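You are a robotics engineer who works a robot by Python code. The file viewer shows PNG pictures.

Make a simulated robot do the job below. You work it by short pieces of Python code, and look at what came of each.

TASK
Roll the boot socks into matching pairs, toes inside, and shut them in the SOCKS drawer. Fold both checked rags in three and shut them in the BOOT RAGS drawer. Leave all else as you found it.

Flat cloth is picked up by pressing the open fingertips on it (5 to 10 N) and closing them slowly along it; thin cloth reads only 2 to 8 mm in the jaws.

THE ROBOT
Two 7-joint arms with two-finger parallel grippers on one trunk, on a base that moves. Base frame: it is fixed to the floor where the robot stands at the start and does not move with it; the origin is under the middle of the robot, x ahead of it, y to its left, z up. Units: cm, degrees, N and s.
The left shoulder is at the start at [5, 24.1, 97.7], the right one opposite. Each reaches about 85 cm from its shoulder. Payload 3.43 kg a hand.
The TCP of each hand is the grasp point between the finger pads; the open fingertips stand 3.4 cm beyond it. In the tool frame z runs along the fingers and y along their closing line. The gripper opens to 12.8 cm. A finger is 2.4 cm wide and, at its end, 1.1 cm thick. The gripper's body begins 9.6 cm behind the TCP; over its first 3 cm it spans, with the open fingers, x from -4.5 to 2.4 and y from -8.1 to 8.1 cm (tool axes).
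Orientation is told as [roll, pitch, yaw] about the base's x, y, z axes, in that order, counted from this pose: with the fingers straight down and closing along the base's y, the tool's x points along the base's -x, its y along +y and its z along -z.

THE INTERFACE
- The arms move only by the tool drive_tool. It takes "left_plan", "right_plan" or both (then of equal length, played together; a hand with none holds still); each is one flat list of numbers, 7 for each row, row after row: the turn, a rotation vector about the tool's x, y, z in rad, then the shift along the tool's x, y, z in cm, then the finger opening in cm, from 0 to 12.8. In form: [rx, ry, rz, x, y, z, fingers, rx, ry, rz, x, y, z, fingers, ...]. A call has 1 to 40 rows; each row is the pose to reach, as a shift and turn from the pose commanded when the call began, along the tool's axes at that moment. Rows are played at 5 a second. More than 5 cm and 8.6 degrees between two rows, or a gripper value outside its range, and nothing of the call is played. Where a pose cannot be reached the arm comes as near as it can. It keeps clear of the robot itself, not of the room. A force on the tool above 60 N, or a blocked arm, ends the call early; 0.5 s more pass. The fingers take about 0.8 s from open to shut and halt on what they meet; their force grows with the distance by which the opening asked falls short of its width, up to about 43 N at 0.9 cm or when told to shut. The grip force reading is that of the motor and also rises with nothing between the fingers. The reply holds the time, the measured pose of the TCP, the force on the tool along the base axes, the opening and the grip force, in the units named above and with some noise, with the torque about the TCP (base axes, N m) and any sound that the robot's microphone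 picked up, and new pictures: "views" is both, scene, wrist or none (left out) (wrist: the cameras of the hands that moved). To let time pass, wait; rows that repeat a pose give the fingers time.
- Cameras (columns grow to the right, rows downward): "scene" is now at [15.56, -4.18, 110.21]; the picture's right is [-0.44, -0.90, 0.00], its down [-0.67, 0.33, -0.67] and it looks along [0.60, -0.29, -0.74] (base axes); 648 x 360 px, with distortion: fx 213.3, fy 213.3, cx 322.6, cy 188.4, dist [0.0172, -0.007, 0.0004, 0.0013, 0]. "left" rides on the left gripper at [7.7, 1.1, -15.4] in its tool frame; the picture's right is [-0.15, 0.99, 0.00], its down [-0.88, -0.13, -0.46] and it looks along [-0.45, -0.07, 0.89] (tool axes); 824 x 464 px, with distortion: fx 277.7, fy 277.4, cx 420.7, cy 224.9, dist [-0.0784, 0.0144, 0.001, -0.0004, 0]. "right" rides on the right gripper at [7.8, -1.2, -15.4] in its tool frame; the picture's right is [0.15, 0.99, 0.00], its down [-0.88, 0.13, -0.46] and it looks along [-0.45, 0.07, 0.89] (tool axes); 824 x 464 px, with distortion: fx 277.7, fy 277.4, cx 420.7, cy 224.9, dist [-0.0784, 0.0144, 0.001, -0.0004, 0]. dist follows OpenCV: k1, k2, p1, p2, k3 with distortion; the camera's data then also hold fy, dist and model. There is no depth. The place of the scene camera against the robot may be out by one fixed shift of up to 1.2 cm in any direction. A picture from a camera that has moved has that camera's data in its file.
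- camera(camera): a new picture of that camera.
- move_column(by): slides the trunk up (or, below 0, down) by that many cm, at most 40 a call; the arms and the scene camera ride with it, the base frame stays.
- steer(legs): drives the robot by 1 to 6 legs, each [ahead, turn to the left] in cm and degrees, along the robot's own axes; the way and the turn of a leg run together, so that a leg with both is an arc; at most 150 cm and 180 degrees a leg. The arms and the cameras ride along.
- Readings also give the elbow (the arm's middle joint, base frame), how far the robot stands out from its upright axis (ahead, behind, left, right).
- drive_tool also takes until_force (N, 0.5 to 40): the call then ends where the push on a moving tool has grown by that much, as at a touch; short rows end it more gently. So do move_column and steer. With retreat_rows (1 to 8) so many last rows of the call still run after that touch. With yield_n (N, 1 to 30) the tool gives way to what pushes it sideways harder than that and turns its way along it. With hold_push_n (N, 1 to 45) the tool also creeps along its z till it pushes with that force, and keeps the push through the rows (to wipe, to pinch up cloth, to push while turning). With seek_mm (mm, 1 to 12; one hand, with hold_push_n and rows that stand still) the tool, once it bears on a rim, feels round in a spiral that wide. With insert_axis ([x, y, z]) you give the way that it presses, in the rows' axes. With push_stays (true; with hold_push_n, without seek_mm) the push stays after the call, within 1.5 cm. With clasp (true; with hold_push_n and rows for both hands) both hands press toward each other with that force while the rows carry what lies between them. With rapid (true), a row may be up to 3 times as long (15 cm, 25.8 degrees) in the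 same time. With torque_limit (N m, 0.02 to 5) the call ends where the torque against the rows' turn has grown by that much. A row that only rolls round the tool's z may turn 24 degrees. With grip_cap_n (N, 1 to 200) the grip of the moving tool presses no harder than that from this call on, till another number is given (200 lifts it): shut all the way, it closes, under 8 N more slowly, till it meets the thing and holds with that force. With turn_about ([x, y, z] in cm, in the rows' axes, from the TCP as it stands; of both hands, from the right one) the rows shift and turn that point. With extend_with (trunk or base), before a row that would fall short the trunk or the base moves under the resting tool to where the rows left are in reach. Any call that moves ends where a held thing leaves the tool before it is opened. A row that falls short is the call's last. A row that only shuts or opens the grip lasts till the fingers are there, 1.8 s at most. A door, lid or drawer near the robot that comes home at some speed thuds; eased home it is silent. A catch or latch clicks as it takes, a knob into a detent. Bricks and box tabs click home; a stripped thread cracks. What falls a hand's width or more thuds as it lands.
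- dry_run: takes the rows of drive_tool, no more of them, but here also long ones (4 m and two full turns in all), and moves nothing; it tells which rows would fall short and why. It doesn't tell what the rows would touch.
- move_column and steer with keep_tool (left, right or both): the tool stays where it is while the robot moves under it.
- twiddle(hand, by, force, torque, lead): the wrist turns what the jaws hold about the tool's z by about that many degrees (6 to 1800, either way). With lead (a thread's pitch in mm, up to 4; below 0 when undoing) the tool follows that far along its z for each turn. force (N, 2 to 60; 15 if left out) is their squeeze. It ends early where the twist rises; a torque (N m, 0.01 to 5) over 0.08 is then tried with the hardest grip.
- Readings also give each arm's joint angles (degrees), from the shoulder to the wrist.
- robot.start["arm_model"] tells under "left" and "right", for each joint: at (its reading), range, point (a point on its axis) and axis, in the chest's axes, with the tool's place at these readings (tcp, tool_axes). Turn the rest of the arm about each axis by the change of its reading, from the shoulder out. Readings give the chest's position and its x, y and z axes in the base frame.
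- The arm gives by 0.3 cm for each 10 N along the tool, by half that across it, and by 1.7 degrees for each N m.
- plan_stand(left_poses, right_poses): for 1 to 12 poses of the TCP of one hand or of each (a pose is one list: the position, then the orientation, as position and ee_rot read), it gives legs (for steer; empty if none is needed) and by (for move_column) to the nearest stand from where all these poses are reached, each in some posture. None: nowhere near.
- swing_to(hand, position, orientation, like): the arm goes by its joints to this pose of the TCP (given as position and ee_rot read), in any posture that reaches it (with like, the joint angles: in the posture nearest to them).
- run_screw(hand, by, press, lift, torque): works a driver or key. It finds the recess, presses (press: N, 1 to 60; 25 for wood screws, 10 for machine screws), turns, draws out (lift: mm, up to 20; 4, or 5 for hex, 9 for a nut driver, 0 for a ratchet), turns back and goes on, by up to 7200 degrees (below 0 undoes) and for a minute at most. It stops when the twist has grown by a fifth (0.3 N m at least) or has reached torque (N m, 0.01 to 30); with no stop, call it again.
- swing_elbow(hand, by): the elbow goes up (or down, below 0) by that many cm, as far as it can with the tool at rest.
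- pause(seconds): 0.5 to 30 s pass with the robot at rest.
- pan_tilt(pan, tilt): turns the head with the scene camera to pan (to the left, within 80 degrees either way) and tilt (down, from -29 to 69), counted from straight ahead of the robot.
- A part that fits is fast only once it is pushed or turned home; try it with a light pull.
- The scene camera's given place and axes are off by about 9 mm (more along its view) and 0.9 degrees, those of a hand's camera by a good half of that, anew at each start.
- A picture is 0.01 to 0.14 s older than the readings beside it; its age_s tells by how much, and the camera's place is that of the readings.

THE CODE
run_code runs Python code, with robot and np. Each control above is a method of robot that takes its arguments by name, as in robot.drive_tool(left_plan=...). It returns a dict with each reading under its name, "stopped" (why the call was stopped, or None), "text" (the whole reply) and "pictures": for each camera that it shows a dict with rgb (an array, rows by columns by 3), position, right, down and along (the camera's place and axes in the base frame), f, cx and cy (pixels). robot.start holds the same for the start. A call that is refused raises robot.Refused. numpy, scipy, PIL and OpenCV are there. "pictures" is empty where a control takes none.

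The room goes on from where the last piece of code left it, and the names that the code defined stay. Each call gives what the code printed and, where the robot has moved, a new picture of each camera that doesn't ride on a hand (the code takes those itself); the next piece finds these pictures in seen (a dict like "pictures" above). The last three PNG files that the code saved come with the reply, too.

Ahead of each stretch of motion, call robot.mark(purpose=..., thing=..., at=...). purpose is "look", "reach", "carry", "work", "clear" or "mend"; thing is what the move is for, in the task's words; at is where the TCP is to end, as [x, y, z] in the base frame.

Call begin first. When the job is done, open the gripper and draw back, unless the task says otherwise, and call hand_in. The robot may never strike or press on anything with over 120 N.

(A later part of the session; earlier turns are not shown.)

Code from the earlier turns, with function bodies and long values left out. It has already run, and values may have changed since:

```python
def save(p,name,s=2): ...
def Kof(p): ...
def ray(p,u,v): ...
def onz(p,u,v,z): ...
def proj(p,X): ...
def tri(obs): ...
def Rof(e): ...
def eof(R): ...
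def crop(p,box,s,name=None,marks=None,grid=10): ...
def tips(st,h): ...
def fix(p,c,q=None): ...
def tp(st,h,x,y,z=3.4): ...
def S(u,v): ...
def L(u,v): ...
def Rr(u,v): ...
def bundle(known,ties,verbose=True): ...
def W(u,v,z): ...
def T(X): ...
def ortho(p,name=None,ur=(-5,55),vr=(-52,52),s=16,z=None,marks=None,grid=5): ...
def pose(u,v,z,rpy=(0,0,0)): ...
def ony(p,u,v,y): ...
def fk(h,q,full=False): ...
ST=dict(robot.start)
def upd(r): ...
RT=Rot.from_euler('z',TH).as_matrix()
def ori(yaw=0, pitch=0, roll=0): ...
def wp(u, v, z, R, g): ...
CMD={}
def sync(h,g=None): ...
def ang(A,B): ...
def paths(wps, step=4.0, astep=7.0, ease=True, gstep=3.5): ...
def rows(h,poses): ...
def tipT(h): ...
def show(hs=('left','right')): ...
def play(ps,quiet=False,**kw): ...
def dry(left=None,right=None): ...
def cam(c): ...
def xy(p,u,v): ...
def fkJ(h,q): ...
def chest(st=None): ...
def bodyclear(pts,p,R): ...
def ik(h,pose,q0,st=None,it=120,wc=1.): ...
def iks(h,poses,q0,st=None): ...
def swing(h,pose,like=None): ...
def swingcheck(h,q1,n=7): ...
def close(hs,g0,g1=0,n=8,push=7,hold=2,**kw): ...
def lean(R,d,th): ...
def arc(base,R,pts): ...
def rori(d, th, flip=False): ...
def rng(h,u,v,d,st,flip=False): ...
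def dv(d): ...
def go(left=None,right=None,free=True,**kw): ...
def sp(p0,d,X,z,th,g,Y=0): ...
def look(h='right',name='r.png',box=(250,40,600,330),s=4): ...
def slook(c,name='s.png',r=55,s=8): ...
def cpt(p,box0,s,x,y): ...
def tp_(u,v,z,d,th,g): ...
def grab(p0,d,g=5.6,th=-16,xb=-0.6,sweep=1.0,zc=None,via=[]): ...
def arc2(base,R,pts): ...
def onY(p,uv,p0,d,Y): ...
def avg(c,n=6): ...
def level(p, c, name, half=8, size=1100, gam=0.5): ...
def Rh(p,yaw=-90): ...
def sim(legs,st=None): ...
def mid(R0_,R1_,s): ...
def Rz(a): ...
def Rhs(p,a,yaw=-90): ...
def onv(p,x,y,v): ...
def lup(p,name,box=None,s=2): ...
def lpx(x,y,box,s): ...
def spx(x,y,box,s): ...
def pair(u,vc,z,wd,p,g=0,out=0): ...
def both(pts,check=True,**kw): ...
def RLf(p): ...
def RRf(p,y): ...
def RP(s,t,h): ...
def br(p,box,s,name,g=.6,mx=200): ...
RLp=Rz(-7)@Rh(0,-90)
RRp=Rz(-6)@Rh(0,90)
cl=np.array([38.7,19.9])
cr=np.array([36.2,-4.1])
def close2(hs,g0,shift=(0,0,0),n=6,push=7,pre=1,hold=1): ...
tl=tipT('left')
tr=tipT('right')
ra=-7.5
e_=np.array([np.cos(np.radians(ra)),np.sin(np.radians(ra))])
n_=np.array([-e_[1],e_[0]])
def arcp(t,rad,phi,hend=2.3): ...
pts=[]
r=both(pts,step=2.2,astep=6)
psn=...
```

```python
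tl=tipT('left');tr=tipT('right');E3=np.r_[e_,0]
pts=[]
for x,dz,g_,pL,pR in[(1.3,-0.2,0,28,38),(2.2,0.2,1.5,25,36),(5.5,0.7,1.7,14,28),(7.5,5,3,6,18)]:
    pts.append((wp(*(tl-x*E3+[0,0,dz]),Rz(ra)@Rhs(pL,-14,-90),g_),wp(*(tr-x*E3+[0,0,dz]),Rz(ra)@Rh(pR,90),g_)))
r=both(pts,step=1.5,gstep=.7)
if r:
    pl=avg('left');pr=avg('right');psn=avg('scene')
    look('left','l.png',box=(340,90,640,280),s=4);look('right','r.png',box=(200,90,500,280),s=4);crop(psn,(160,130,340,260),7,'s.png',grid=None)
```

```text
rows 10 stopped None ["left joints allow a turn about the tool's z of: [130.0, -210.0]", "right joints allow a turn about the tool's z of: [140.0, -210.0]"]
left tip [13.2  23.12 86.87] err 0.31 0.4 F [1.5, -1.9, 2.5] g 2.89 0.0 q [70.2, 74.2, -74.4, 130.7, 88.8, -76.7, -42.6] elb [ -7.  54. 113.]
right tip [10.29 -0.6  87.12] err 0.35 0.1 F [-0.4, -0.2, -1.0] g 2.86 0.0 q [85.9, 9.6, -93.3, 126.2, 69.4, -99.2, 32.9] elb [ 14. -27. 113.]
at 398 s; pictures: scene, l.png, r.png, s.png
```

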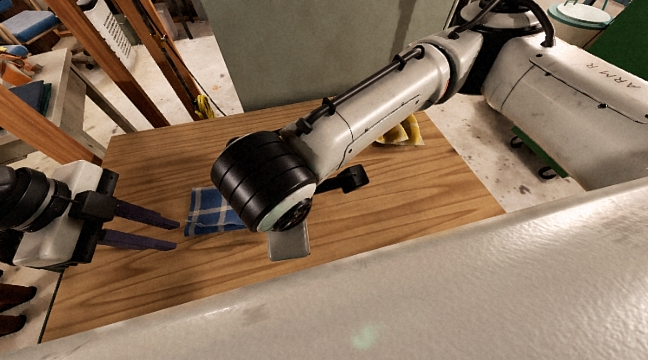

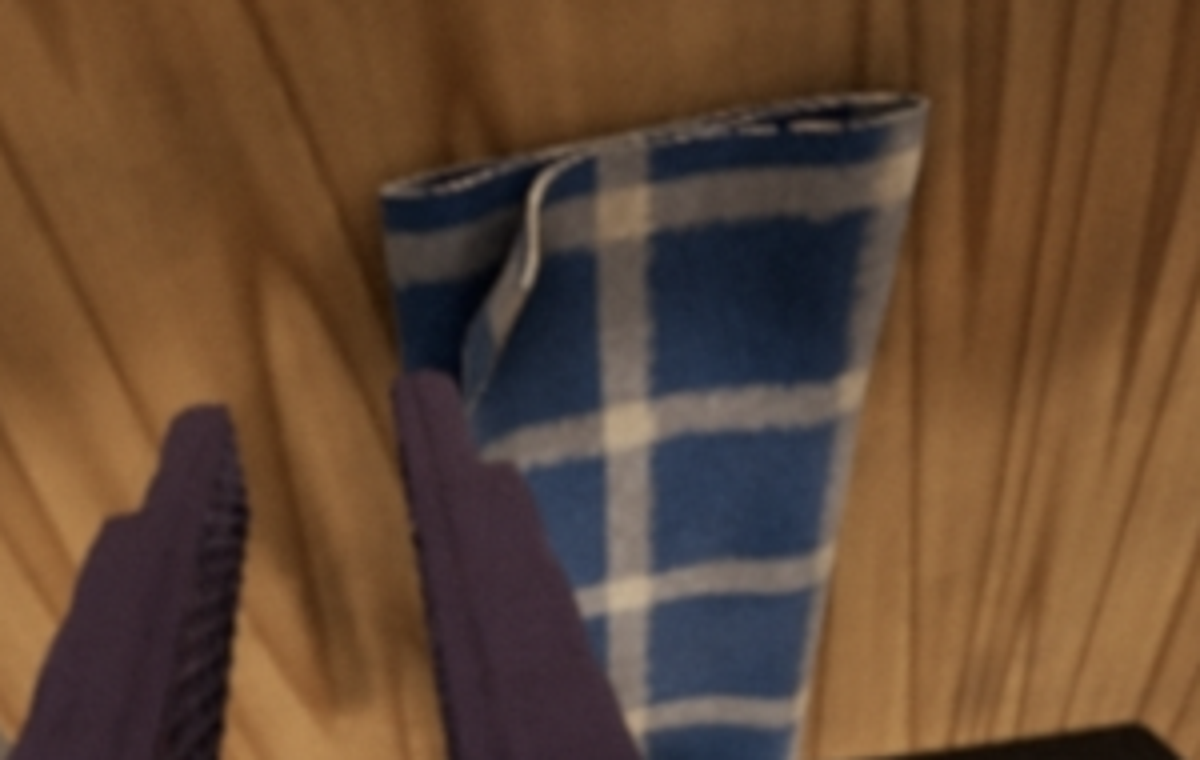

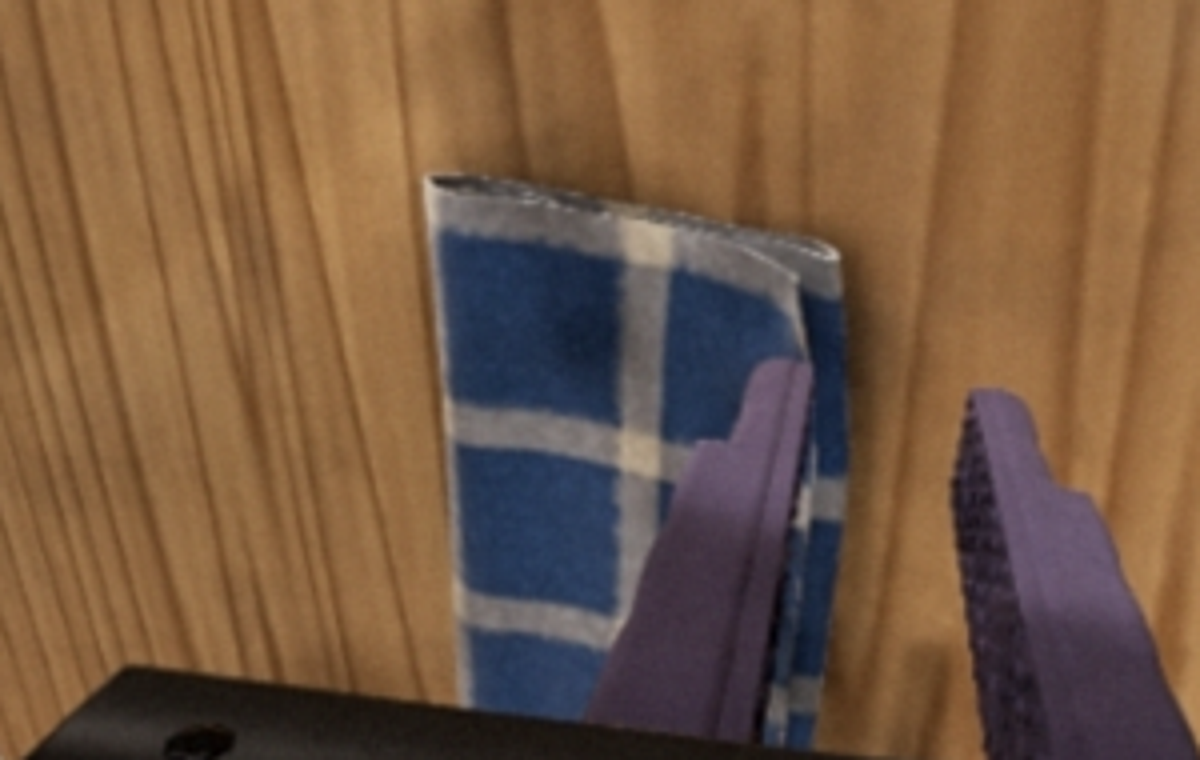

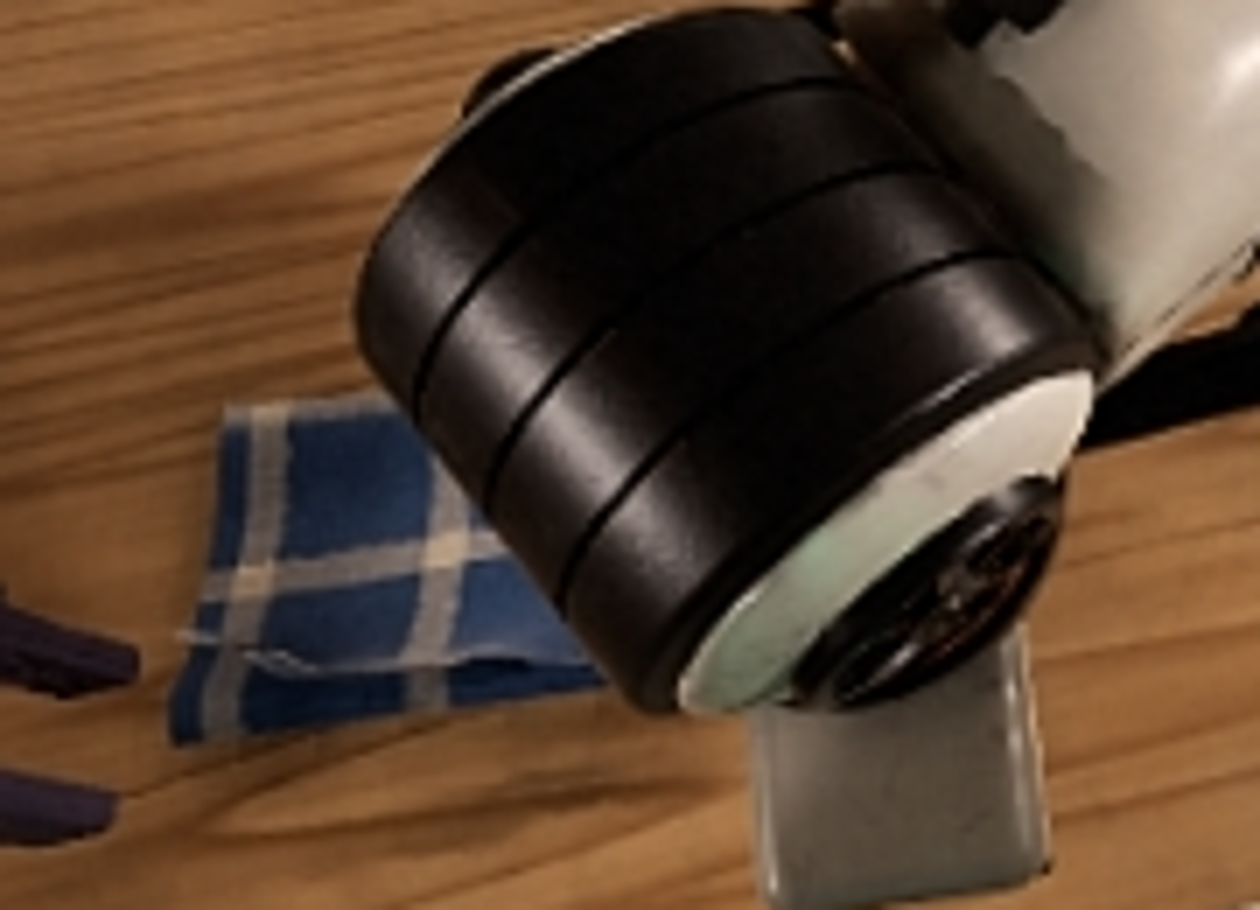

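```python
sync('left');sync('right')
RLq=Rz(ra)@Rhs(8,-8,-90)
Lw=[wp(19,22,87,RLq,1),wp(21.3,21.5,83.3,RLq,0),wp(18.6,21.8,82.3,RLq,0),wp(17.7,21.9,80.75,RLq,0),wp(17.7,21.9,80.75,RLq,0),wp(18,22,89,RLq,3)]
Rs=CMD['right'][1];Re=ori(10,8)
Rw=[wp(13,-6,92,mid(Rs,Re,.15),3.5),wp(16,-12,95,mid(Rs,Re,.32),4),wp(19,-18,96,mid(Rs,Re,.5),4),wp(22,-24,96,mid(Rs,Re,.68),4.5),wp(24,-28,96,mid(Rs,Re,.82),4.5),wp(26,-33,96,Re,5)]
robot.mark(purpose='work',thing='blue checked rag',at=[float(x) for x in Lw[3][0]])
r=both(list(zip(Lw,Rw)),step=2.5,astep=6)
pl=avg('left');pr=avg('right',10);psn=avg('scene')
ortho(pr,'r.png',ur=(20,54),vr=(-50,-16),s=34,z=81.5);ortho(psn,'o.png',ur=(6,36),vr=(-10,32),s=26,z=81,grid=2);look('left','l.png',box=(300,90,600,280),s=4)
```

```text
rows 19 stopped None ["left joints allow a turn about the tool's z of: [130.0, -210.0]", "right joints allow a turn about the tool's z of: [140.0, -200.0]"]
left tip [18.01 22.   88.95] err 0.05 0.3 F [1.2, -2.3, 0.6] g 3.0 0.1 q [76.8, 63.9, -75.6, 124.9, 85.1, -83.9, -38.0] elb [ -2.  51. 113.]
right tip [ 25.99 -32.88  96.15] err 0.2 0.2 F [0.4, 0.4, -0.3] g 4.86 0.0 q [90.5, 63.1, -77.6, 102.9, 88.9, -95.6, 29.2] elb [ -1. -51. 116.]
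at 402 s; pictures: scene, r.png, o.png, l.png
```

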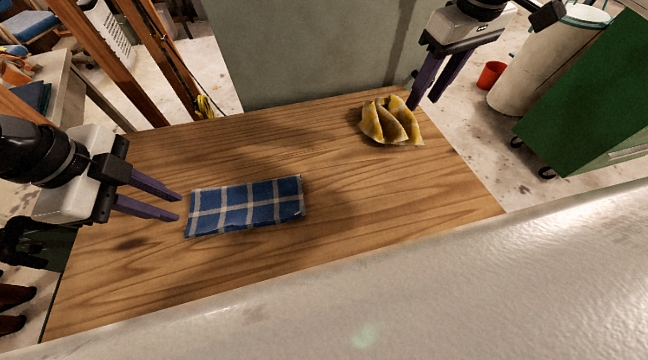

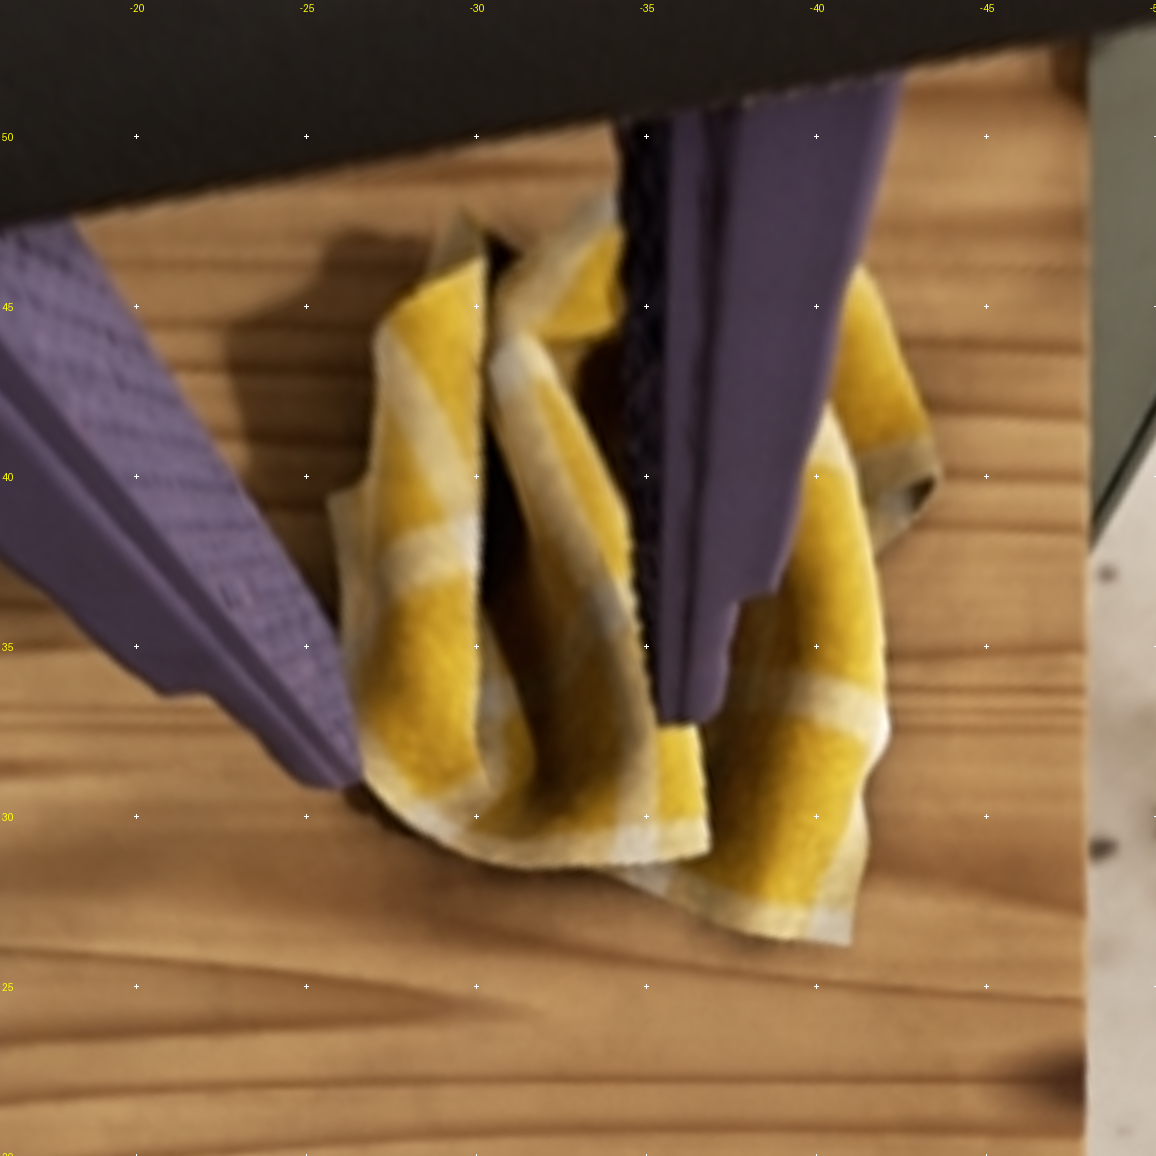

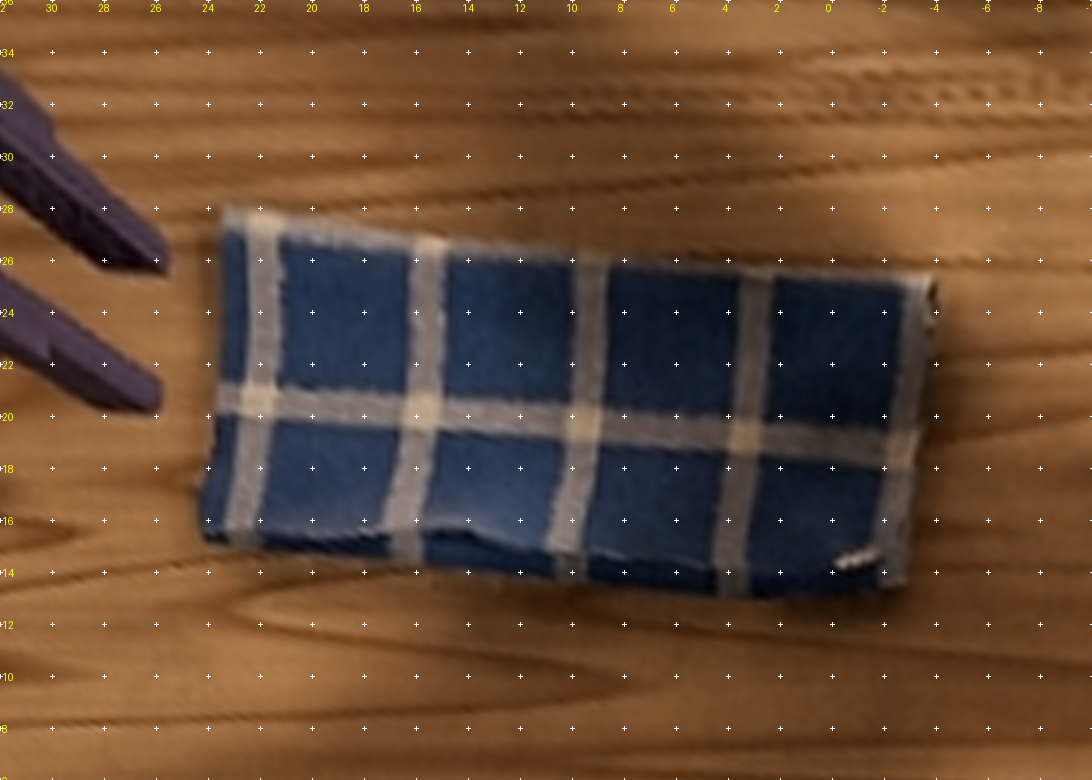

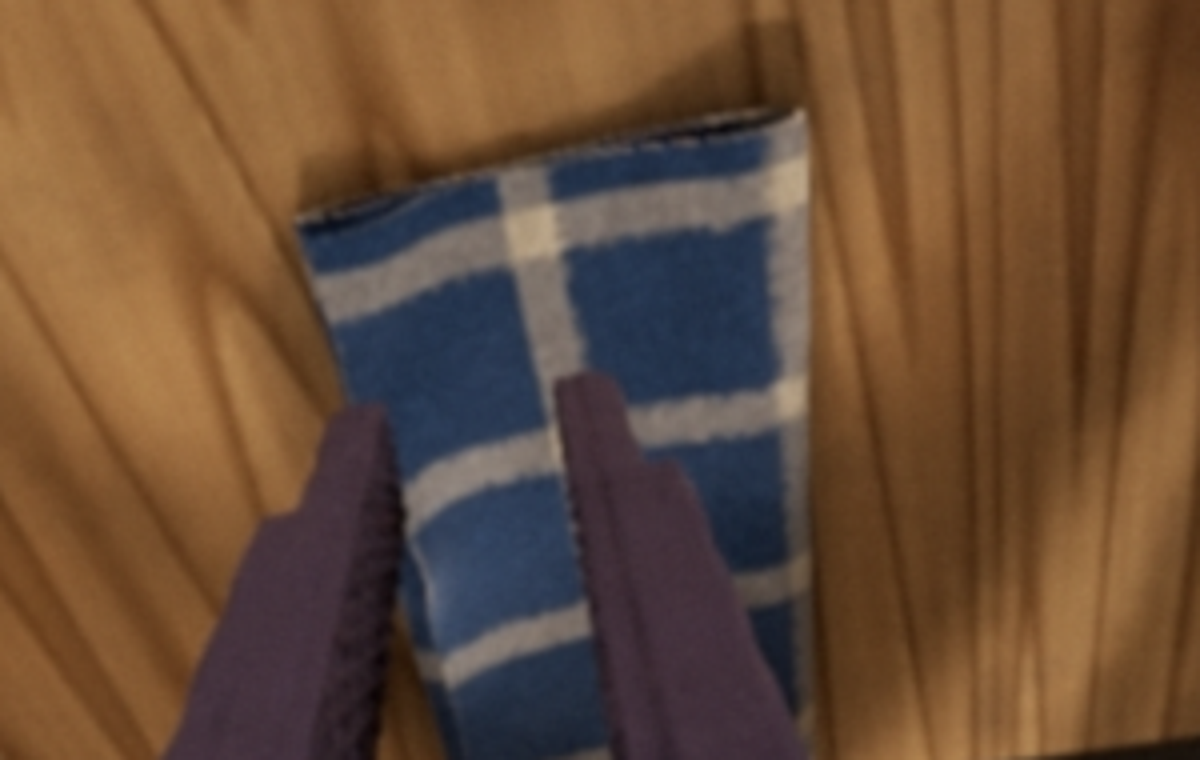

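```python
br(pr,(350,140,490,280),9,'r.png',g=1.0,mx=255);psn=avg('scene',16);br(psn,(350,88,432,152),15,'s.png',g=.9,mx=230)
```

```text
at 402 s; pictures: r.png, s.png
```

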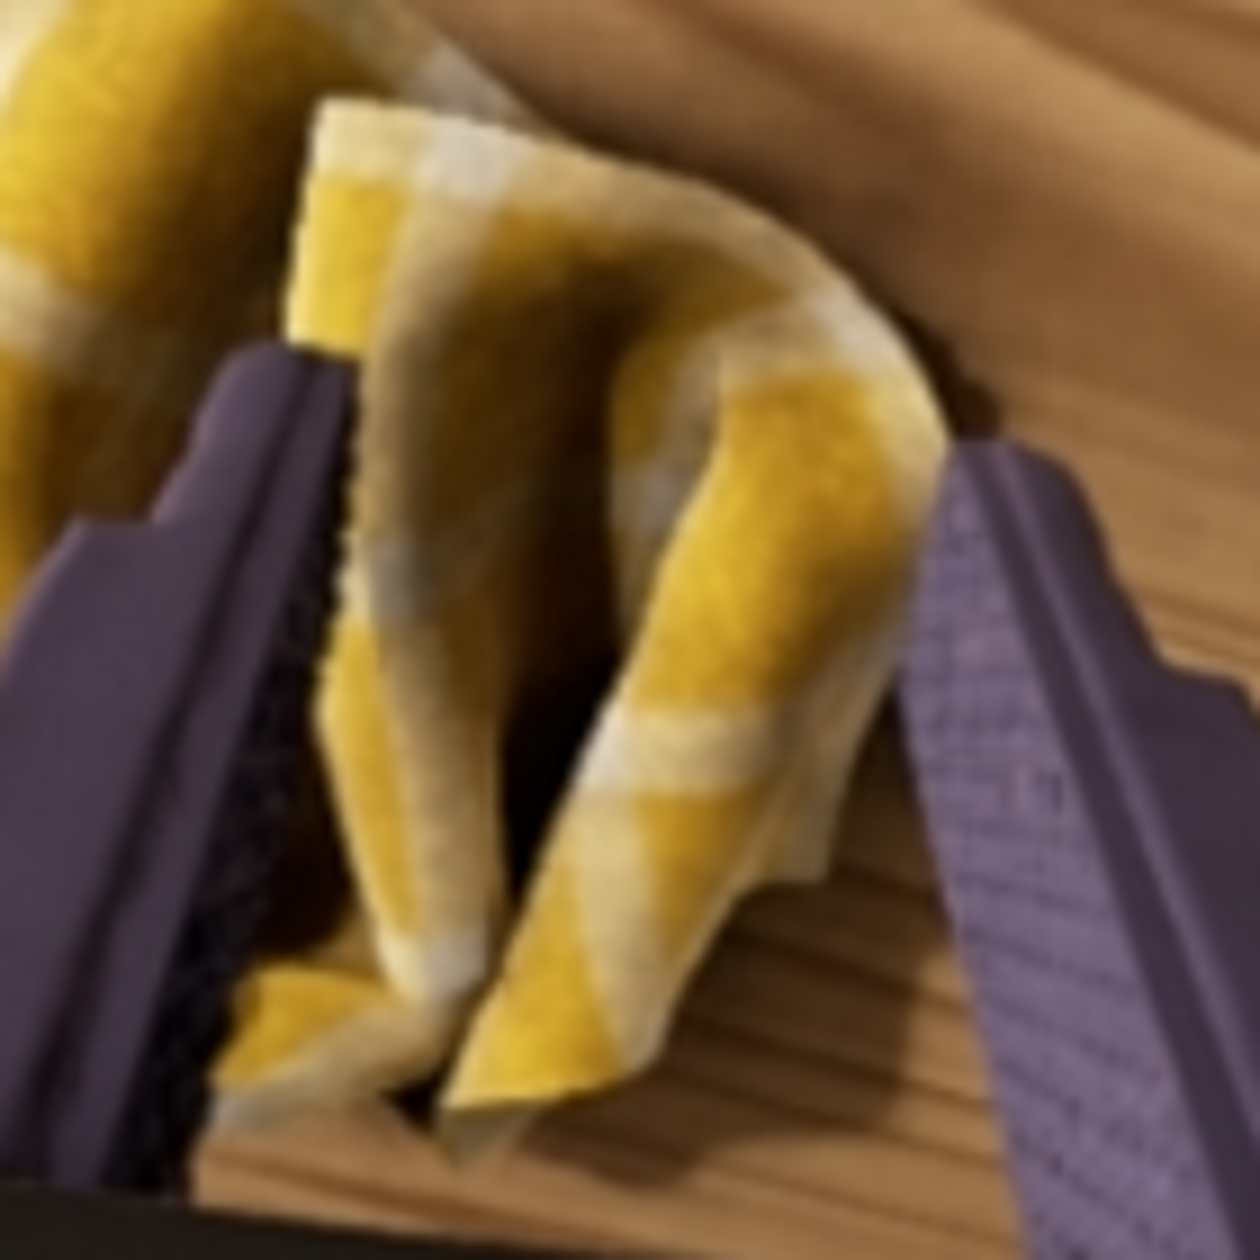

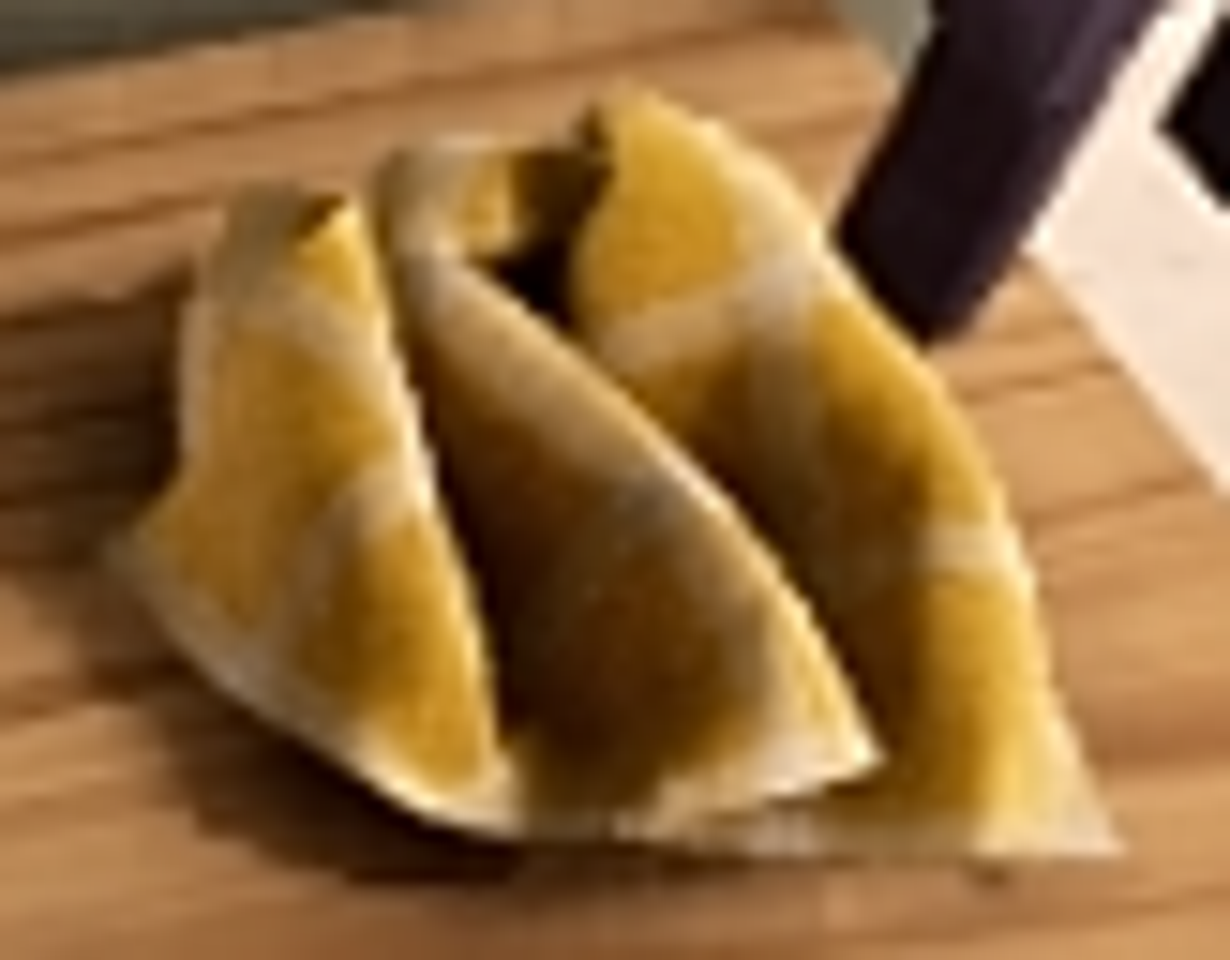

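```python
sb=(350,88)
for nm,(u_,v_),px in[('Y1',(26.2,-41.0),(1124,852)),('Y2',(28.95,-36.85),(882,765)),('E2 stripe',(32.8,-42.1),(1022,550)),('E1 stripe',(27.7,-35.0),(780,850))]:
    a=proj(pr,W(u_,v_,81.5));X,e=tri([(pr,a[0],a[1]),(psn,*spx(*px,sb,15))]);print(nm,T(X).round(2),e)
```

```text
Traceback (most recent call last):
  File "code122", line 3, in <module>
    a=proj(pr,W(u_,v_,81.5));X,e=tri([(pr,a[0],a[1]),(psn,*spx(*px,sb,15))]);print(nm,T(X).round(2),e)
                                               ~^^^
IndexError: index 1 is out of bounds for axis 0 with size 1
at 402 s; pictures: none, as the robot has not moved
```

```python
for nm,(u_,v_),px in[('Y1',(26.2,-41.0),(1124,852)),('Y2',(28.95,-36.85),(882,765)),('E2 stripe',(32.8,-42.1),(1022,550)),('E1 stripe',(27.7,-35.0),(780,850))]:
    a=np.ravel(proj(pr,W(u_,v_,81.5)));X,e=tri([(pr,a[0],a[1]),(psn,*spx(*px,sb,15))]);print(nm,T(X).round(2),e)
```

```text
Y1 [ 26.64 -41.24  80.03] [0.02, 0.02]
Y2 [ 29.02 -36.86  81.28] [0.02, 0.02]
E2 stripe [ 32.91 -41.94  81.79] [0.26, 0.26]
E1 stripe [ 28.32 -34.91  80.07] [0.12, 0.12]
at 402 s; pictures: none, as the robot has not moved
```

```python
Ra=ori(-10,0);c=np.array([28.25,-40.5])
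sync('right');Rw=[wp(27.5,-39.5,88,ori(-4,2),3.6),wp(*c,83,Ra,3.6),wp(*c,80.3,Ra,3.6)]
ps=paths({'right':Rw});r=robot.dry_run(right_plan=rows('right',ps['right']));print(len(ps['right']),r['text'])
robot.mark(purpose='reach',thing='yellow checked rag',at=[float(x) for x in Rw[-1][0]])
go(right=Rw,step=3)
look('right','r0.png',box=(320,100,540,260),s=5)
r=close2(['right'],3.6,(-0.15,-0.8,0))
look('right','r.png',box=(320,100,540,260),s=5)
```

```text
7 every row is in reach
rows 8 stopped None ["right joints allow a turn about the tool's z of: [140.0, -200.0]"]
right tip [ 28.27 -40.48  80.25] err 0.06 0.2 F [0.4, 0.2, 2.2] g 3.75 0.2 q [75.7, 58.8, -84.6, 80.5, 83.8, -82.3, 31.5] elb [ -0. -49. 112.]
rows 8 stopped None ["right joints allow a turn about the tool's z of: [140.0, -200.0]"]
right tip [ 28.12 -41.16  80.12] err 0.23 0.1 F [0.9, 1.8, 8.4] g 0.24 33.1 q [75.3, 59.7, -84.3, 80.3, 83.8, -81.7, 30.5] elb [ -0. -50. 112.]
at 406 s; pictures: scene, r0.png, r.png
```

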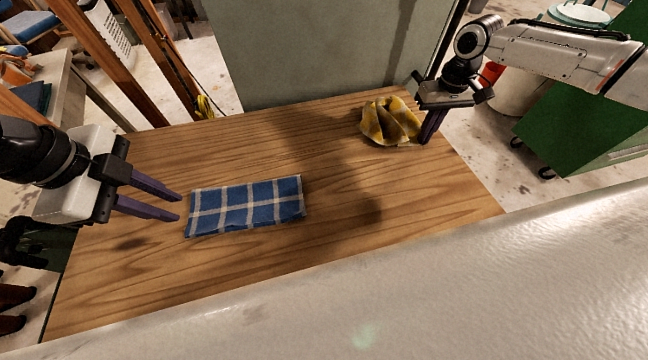

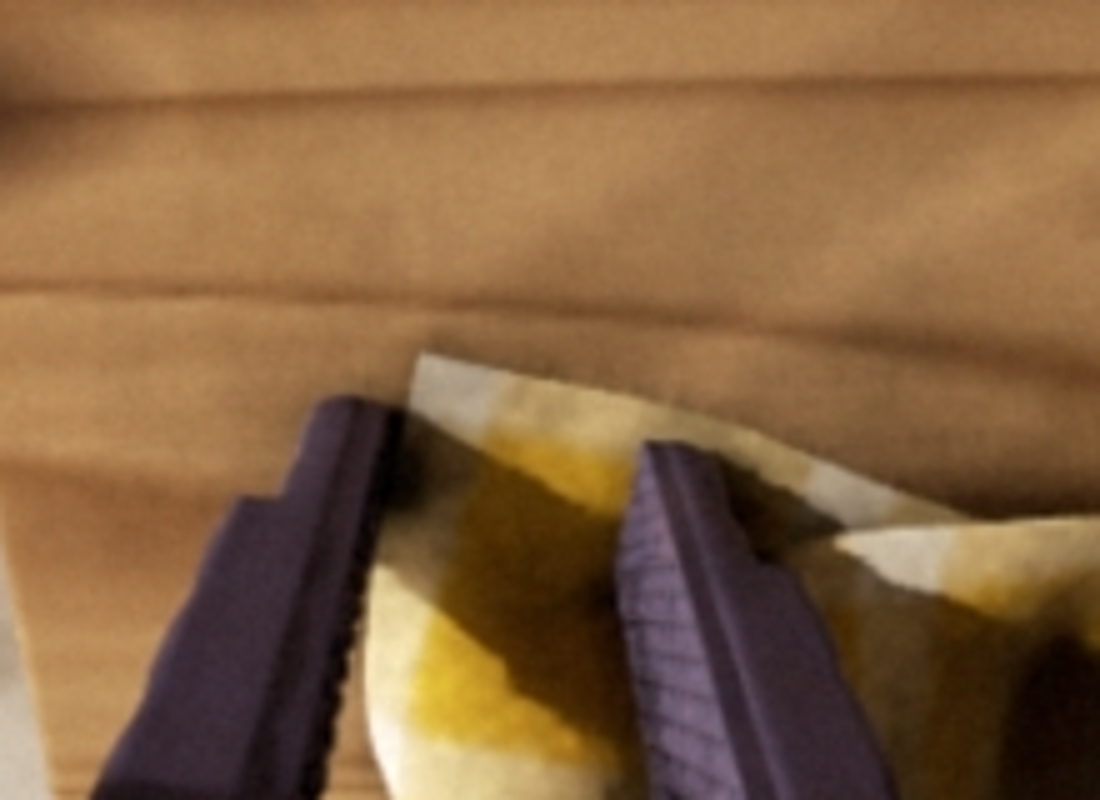

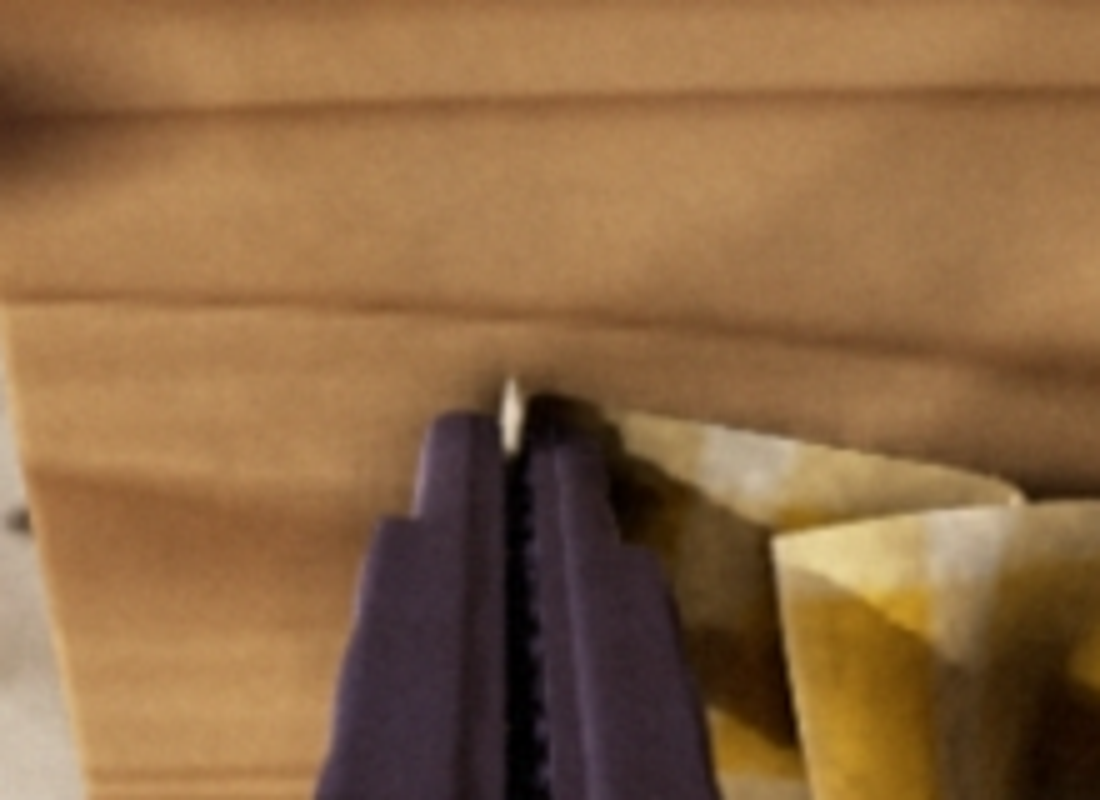

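```python
sync('right',0);sync('left')
Rw=[wp(28,-39,89,ori(0,0),0),wp(27,-33,103,ori(35,0),0),wp(27,-26,117,Rh(28,70),0),wp(27,-21,128,Rz(12)@Rh(52,90),0)]
RLs=CMD['left'][1];RLe=ori(-72,72)
Lw=[wp(19,19,92,mid(RLs,RLe,.15),4),wp(21,13,96,mid(RLs,RLe,.45),5),wp(22.5,6,99,mid(RLs,RLe,.75),5.5),wp(23.5,0,101,RLe,6)]
robot.mark(purpose='work',thing='yellow checked rag',at=[float(x) for x in Rw[-1][0]])
r=both(list(zip(Lw,Rw)),step=3,astep=6)
if r:
    upd(robot.pause(seconds=4))
    psn=cam('scene');pl=cam('left');pr=cam('right');crop(psn,(280,0,480,220),5,'s.png',grid=None);lup(pl,'l.png',(280,140,560,440),4);save(pr,'r.png',2)
```

```text
rows 25 stopped None ["left joints allow a turn about the tool's z of: [140.0, -250.0]", "right joints allow a turn about the tool's z of: [210.0, -130.0]"]
left tip [ 23.66  -0.04 100.97] err 0.18 0.4 F [3.9, -3.1, 3.0] g 5.99 0.0 q [59.1, 57.2, -66.4, 121.4, 100.2, -26.8, -26.8] elb [ -1.  49. 107.]
right tip [ 27.15 -21.14 127.76] err 0.32 0.1 F [0.5, 0.5, -2.6] g 0.27 33.9 q [120.7, 55.1, -65.4, 112.8, 87.6, -93.4, -42.4] elb [ -1. -48. 126.]
at 416 s; pictures: scene, s.png, l.png, r.png
```

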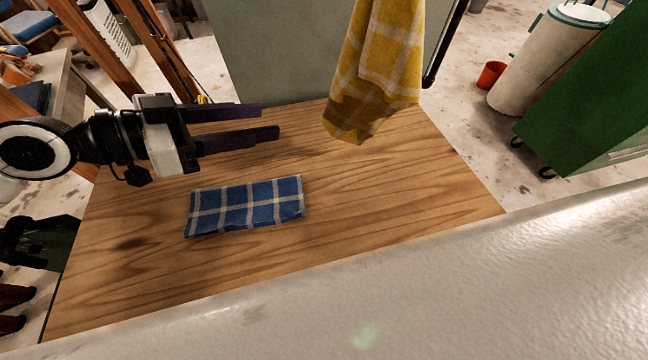

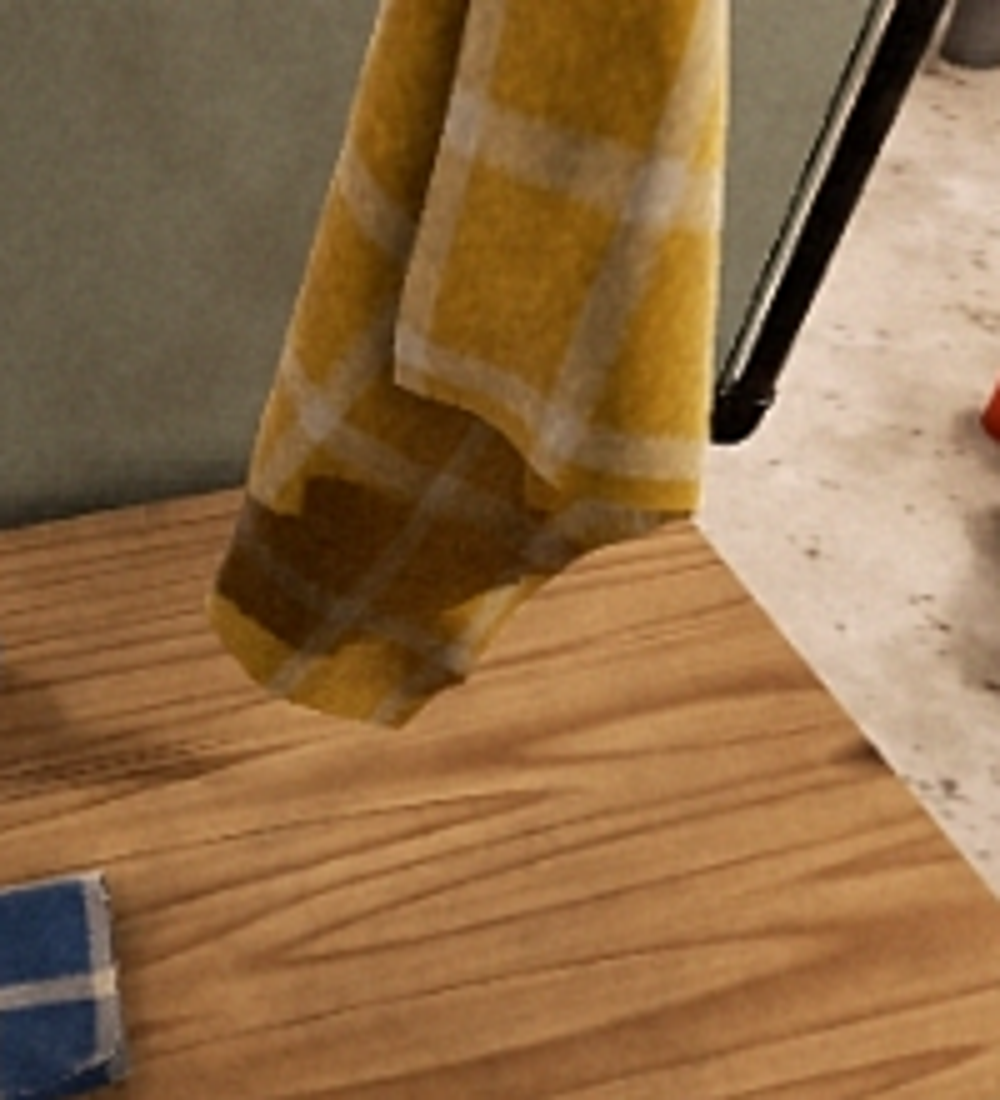

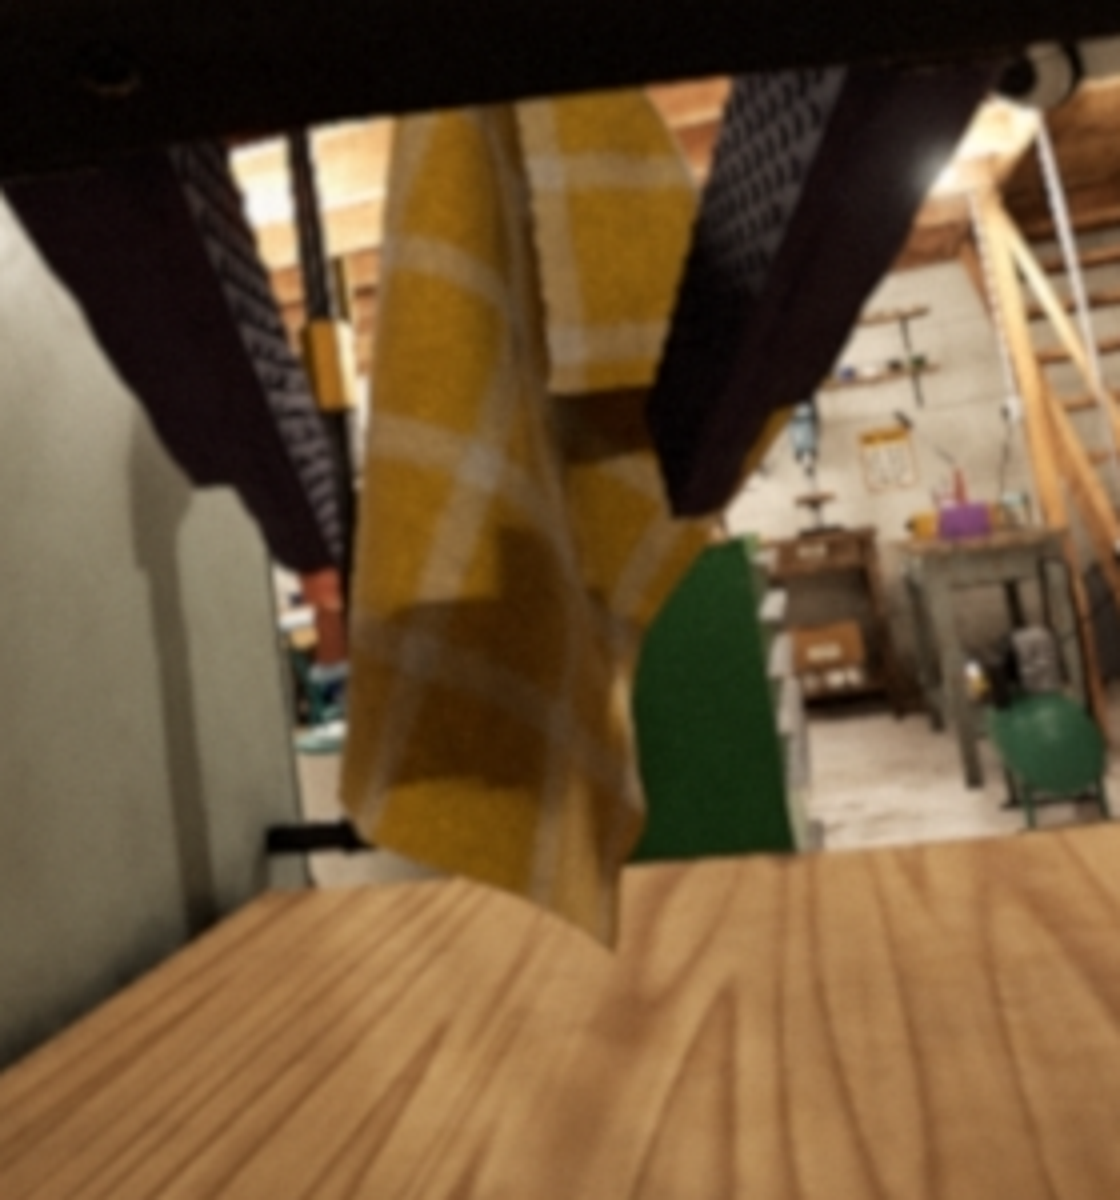

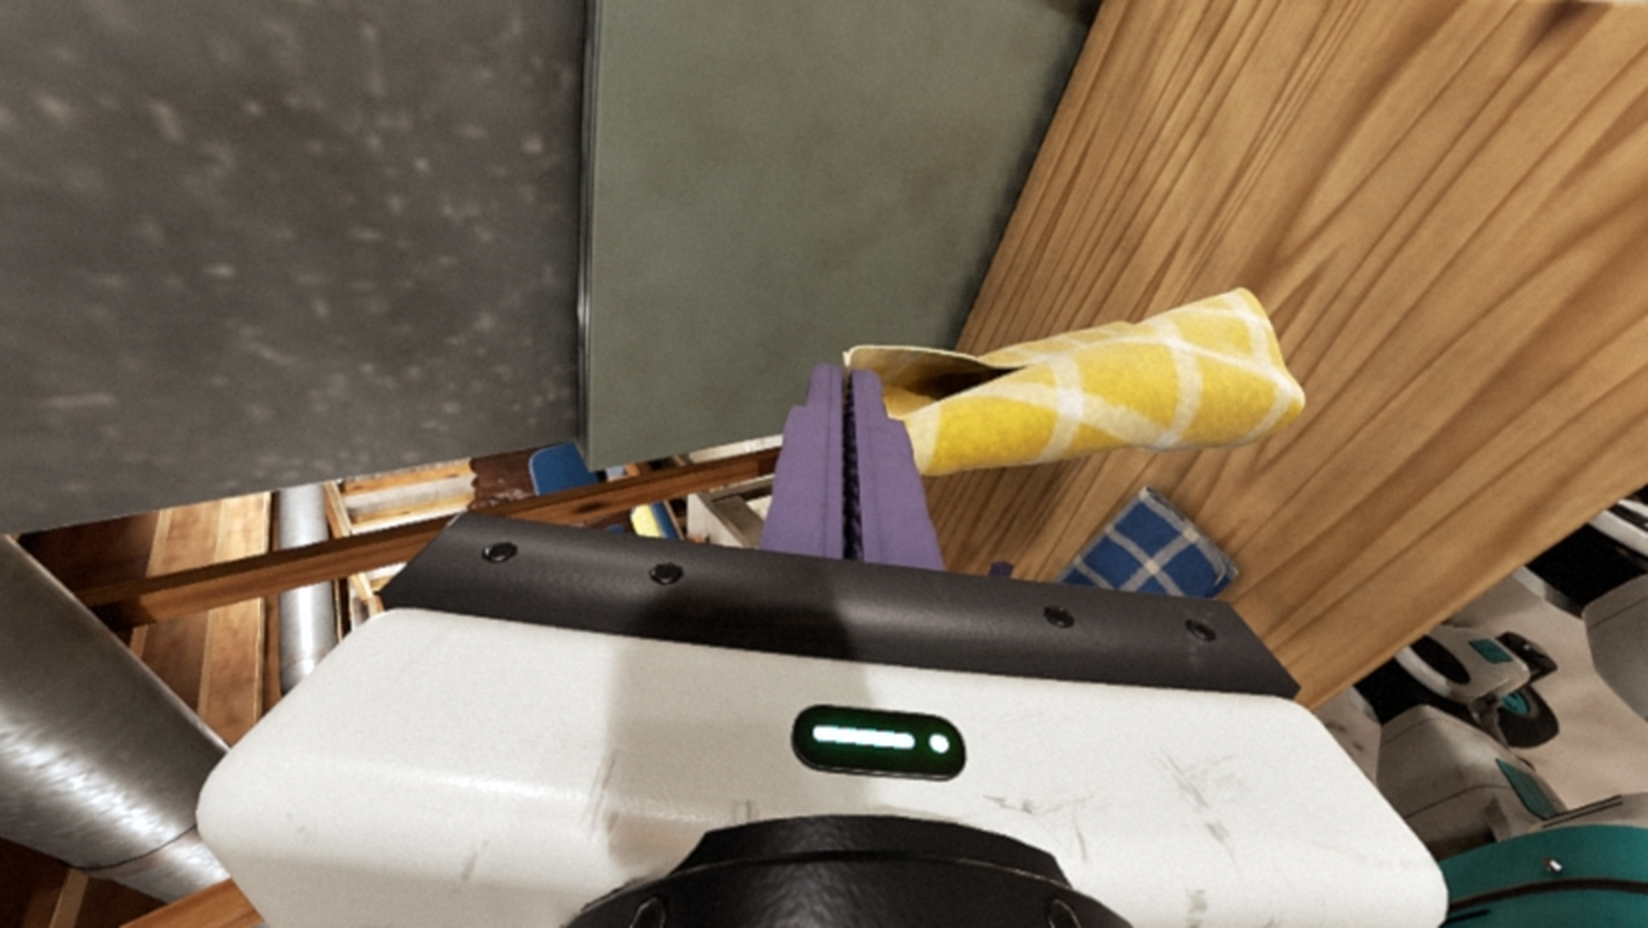

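```python
lb=(280,140);sb=(280,0)
for nm,a,b in[('B',(552,392),(397,383)),('stripe on edge',(524,172),(452,118)),('C',(613,950),(400,728)),('left bulge',(345,805),(210,605))]:
    X,e=tri([(pl,*lpx(*a,lb,4)),(psn,*spx(*b,sb,5))]);print(nm,T(X).round(1),e)
X,e=tri([(pl,*lpx(552,392,lb,4)),(psn,*spx(397,383,sb,5))]);B=T(X)
for px in[(470,410),(553,482),(697,517)]:
    print(px,[T(onz(psn,*spx(*px,sb,5),z)).round(1) for z in(B[2]+1,B[2],B[2]-1,B[2]-2,B[2]-3)])
p2=cam('scene');print(np.abs(p2['rgb'][:150,300:430].astype(float)-psn['rgb'][:150,300:430]).mean())
for z in(B[2],):
    print('body silhouette',T(onz(psn,*spx(255,470,sb,5),z-6)).round(1))
```

```text
B [ 25.7 -17.  105. ] [0.06, 0.06]
stripe on edge [ 25.5 -17.4 112.8] [0.15, 0.15]
C [ 27.1 -20.6  85.3] [0.13, 0.13]
left bulge [ 31.9 -11.4  92.5] [0.95, 0.95]
(470, 410) [array([ 21.9, -18. , 106. ]), array([ 23.3, -18.8, 105. ]), array([ 24.8, -19.6, 104. ]), array([ 26.3, -20.4, 103. ]), array([ 27.7, -21.2, 102. ])]
(553, 482) [array([ 17.7, -19. , 106. ]), array([ 18.9, -19.8, 105. ]), array([ 20.2, -20.7, 104. ]), array([ 21.4, -21.6, 103. ]), array([ 22.7, -22.4, 102. ])]
(697, 517) [array([ 14.9, -22.4, 106. ]), array([ 16. , -23.4, 105. ]), array([ 17.2, -24.4, 104. ]), array([ 18.3, -25.4, 103. ]), array([ 19.4, -26.5, 102. ])]
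4.263658119658119
body silhouette [ 30.6 -13.4  99. ]
at 419 s; pictures: none, as the robot has not moved
```

```python
for nm,a,b in[('lobe x',(480,465),(312,415)),('lobe x2',(500,295),(400,245))]:
    X,e=tri([(pl,*lpx(*a,lb,4)),(psn,*spx(*b,sb,5))]);print(nm,T(X).round(1),e)
qr=np.array(ST['right_joint angles']);sync('right',0)
for p_,a_,yw,z in[(30,-30,0,125),(30,-20,12,125),(20,-10,12,124),(35,-35,25,126),(40,-35,30,126)]:
    P=wp(27,-23,z,Rz(yw)@Rhs(p_,a_,90),0);iks('right',[P],qr)
    ps=paths({'right':[P]});print(p_,a_,yw,robot.dry_run(right_plan=rows('right',ps['right']))['text'][:150])
```

```text
lobe x [ 28.  -14.8 102.7] [0.02, 0.02]
lobe x2 [ 27.  -17.1 108.7] [0.01, 0.01]
right [ 152.   21. -117.   89.  105. -103.  -33.] err 0.0 0.0 body 14.9 elb [ -2. -33. 141.]
30 -30 0 every row is in reach
right [ 148.   36. -105.   96.  102.  -99.  -44.] err 0.0 0.0 body 17.7 elb [ -3. -41. 138.]
30 -20 12 every row is in reach
right [ 146.   35. -108.   84.  113. -100.  -56.] err 0.0 0.0 body 18.3 elb [ -2. -40. 137.]
20 -10 12 every row is in reach
right [ 149.   37. -104.  106.   92.  -99.  -44.] err 0.0 0.0 body 14.1 elb [ -3. -41. 138.]
35 -35 25 every row is in reach
right [146.  43. -99. 113.  87. -97. -44.] err 0.0 0.0 body 13.6 elb [ -4. -44. 135.]
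40 -35 30 every row is in reach
at 420 s; pictures: scene
```

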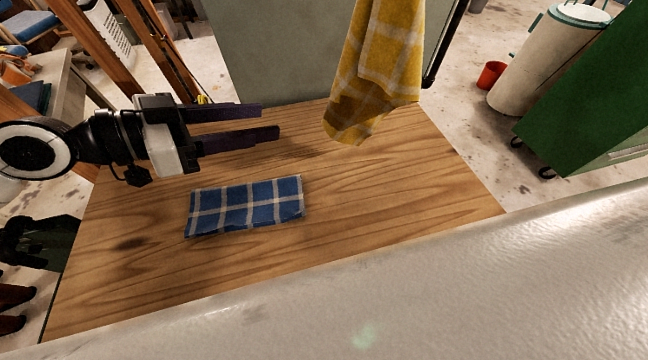

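```python
P=wp(27,-22,126,Rz(40)@Rhs(30,-30,90),0)
go(right=[P],astep=4.5,free=False)
upd(robot.pause(seconds=3))
psn=cam('scene');pl=cam('left');pr=cam('right');crop(psn,(280,0,480,220),5,'s.png',grid=None);lup(pl,'l.png',(280,140,560,440),4);save(pr,'r.png',2)
```

```text
rows 9 stopped None ["right joints allow a turn about the tool's z of: [230.0, -100.0]"]
right tip [ 27.04 -22.04 126.04] err 0.07 0.2 F [0.0, -0.7, -1.8] g 0.27 33.5 q [131.7, 43.7, -80.8, 104.0, 89.8, -104.5, -64.2] elb [  0. -44. 132.]
at 425 s; pictures: scene, s.png, l.png, r.png
```

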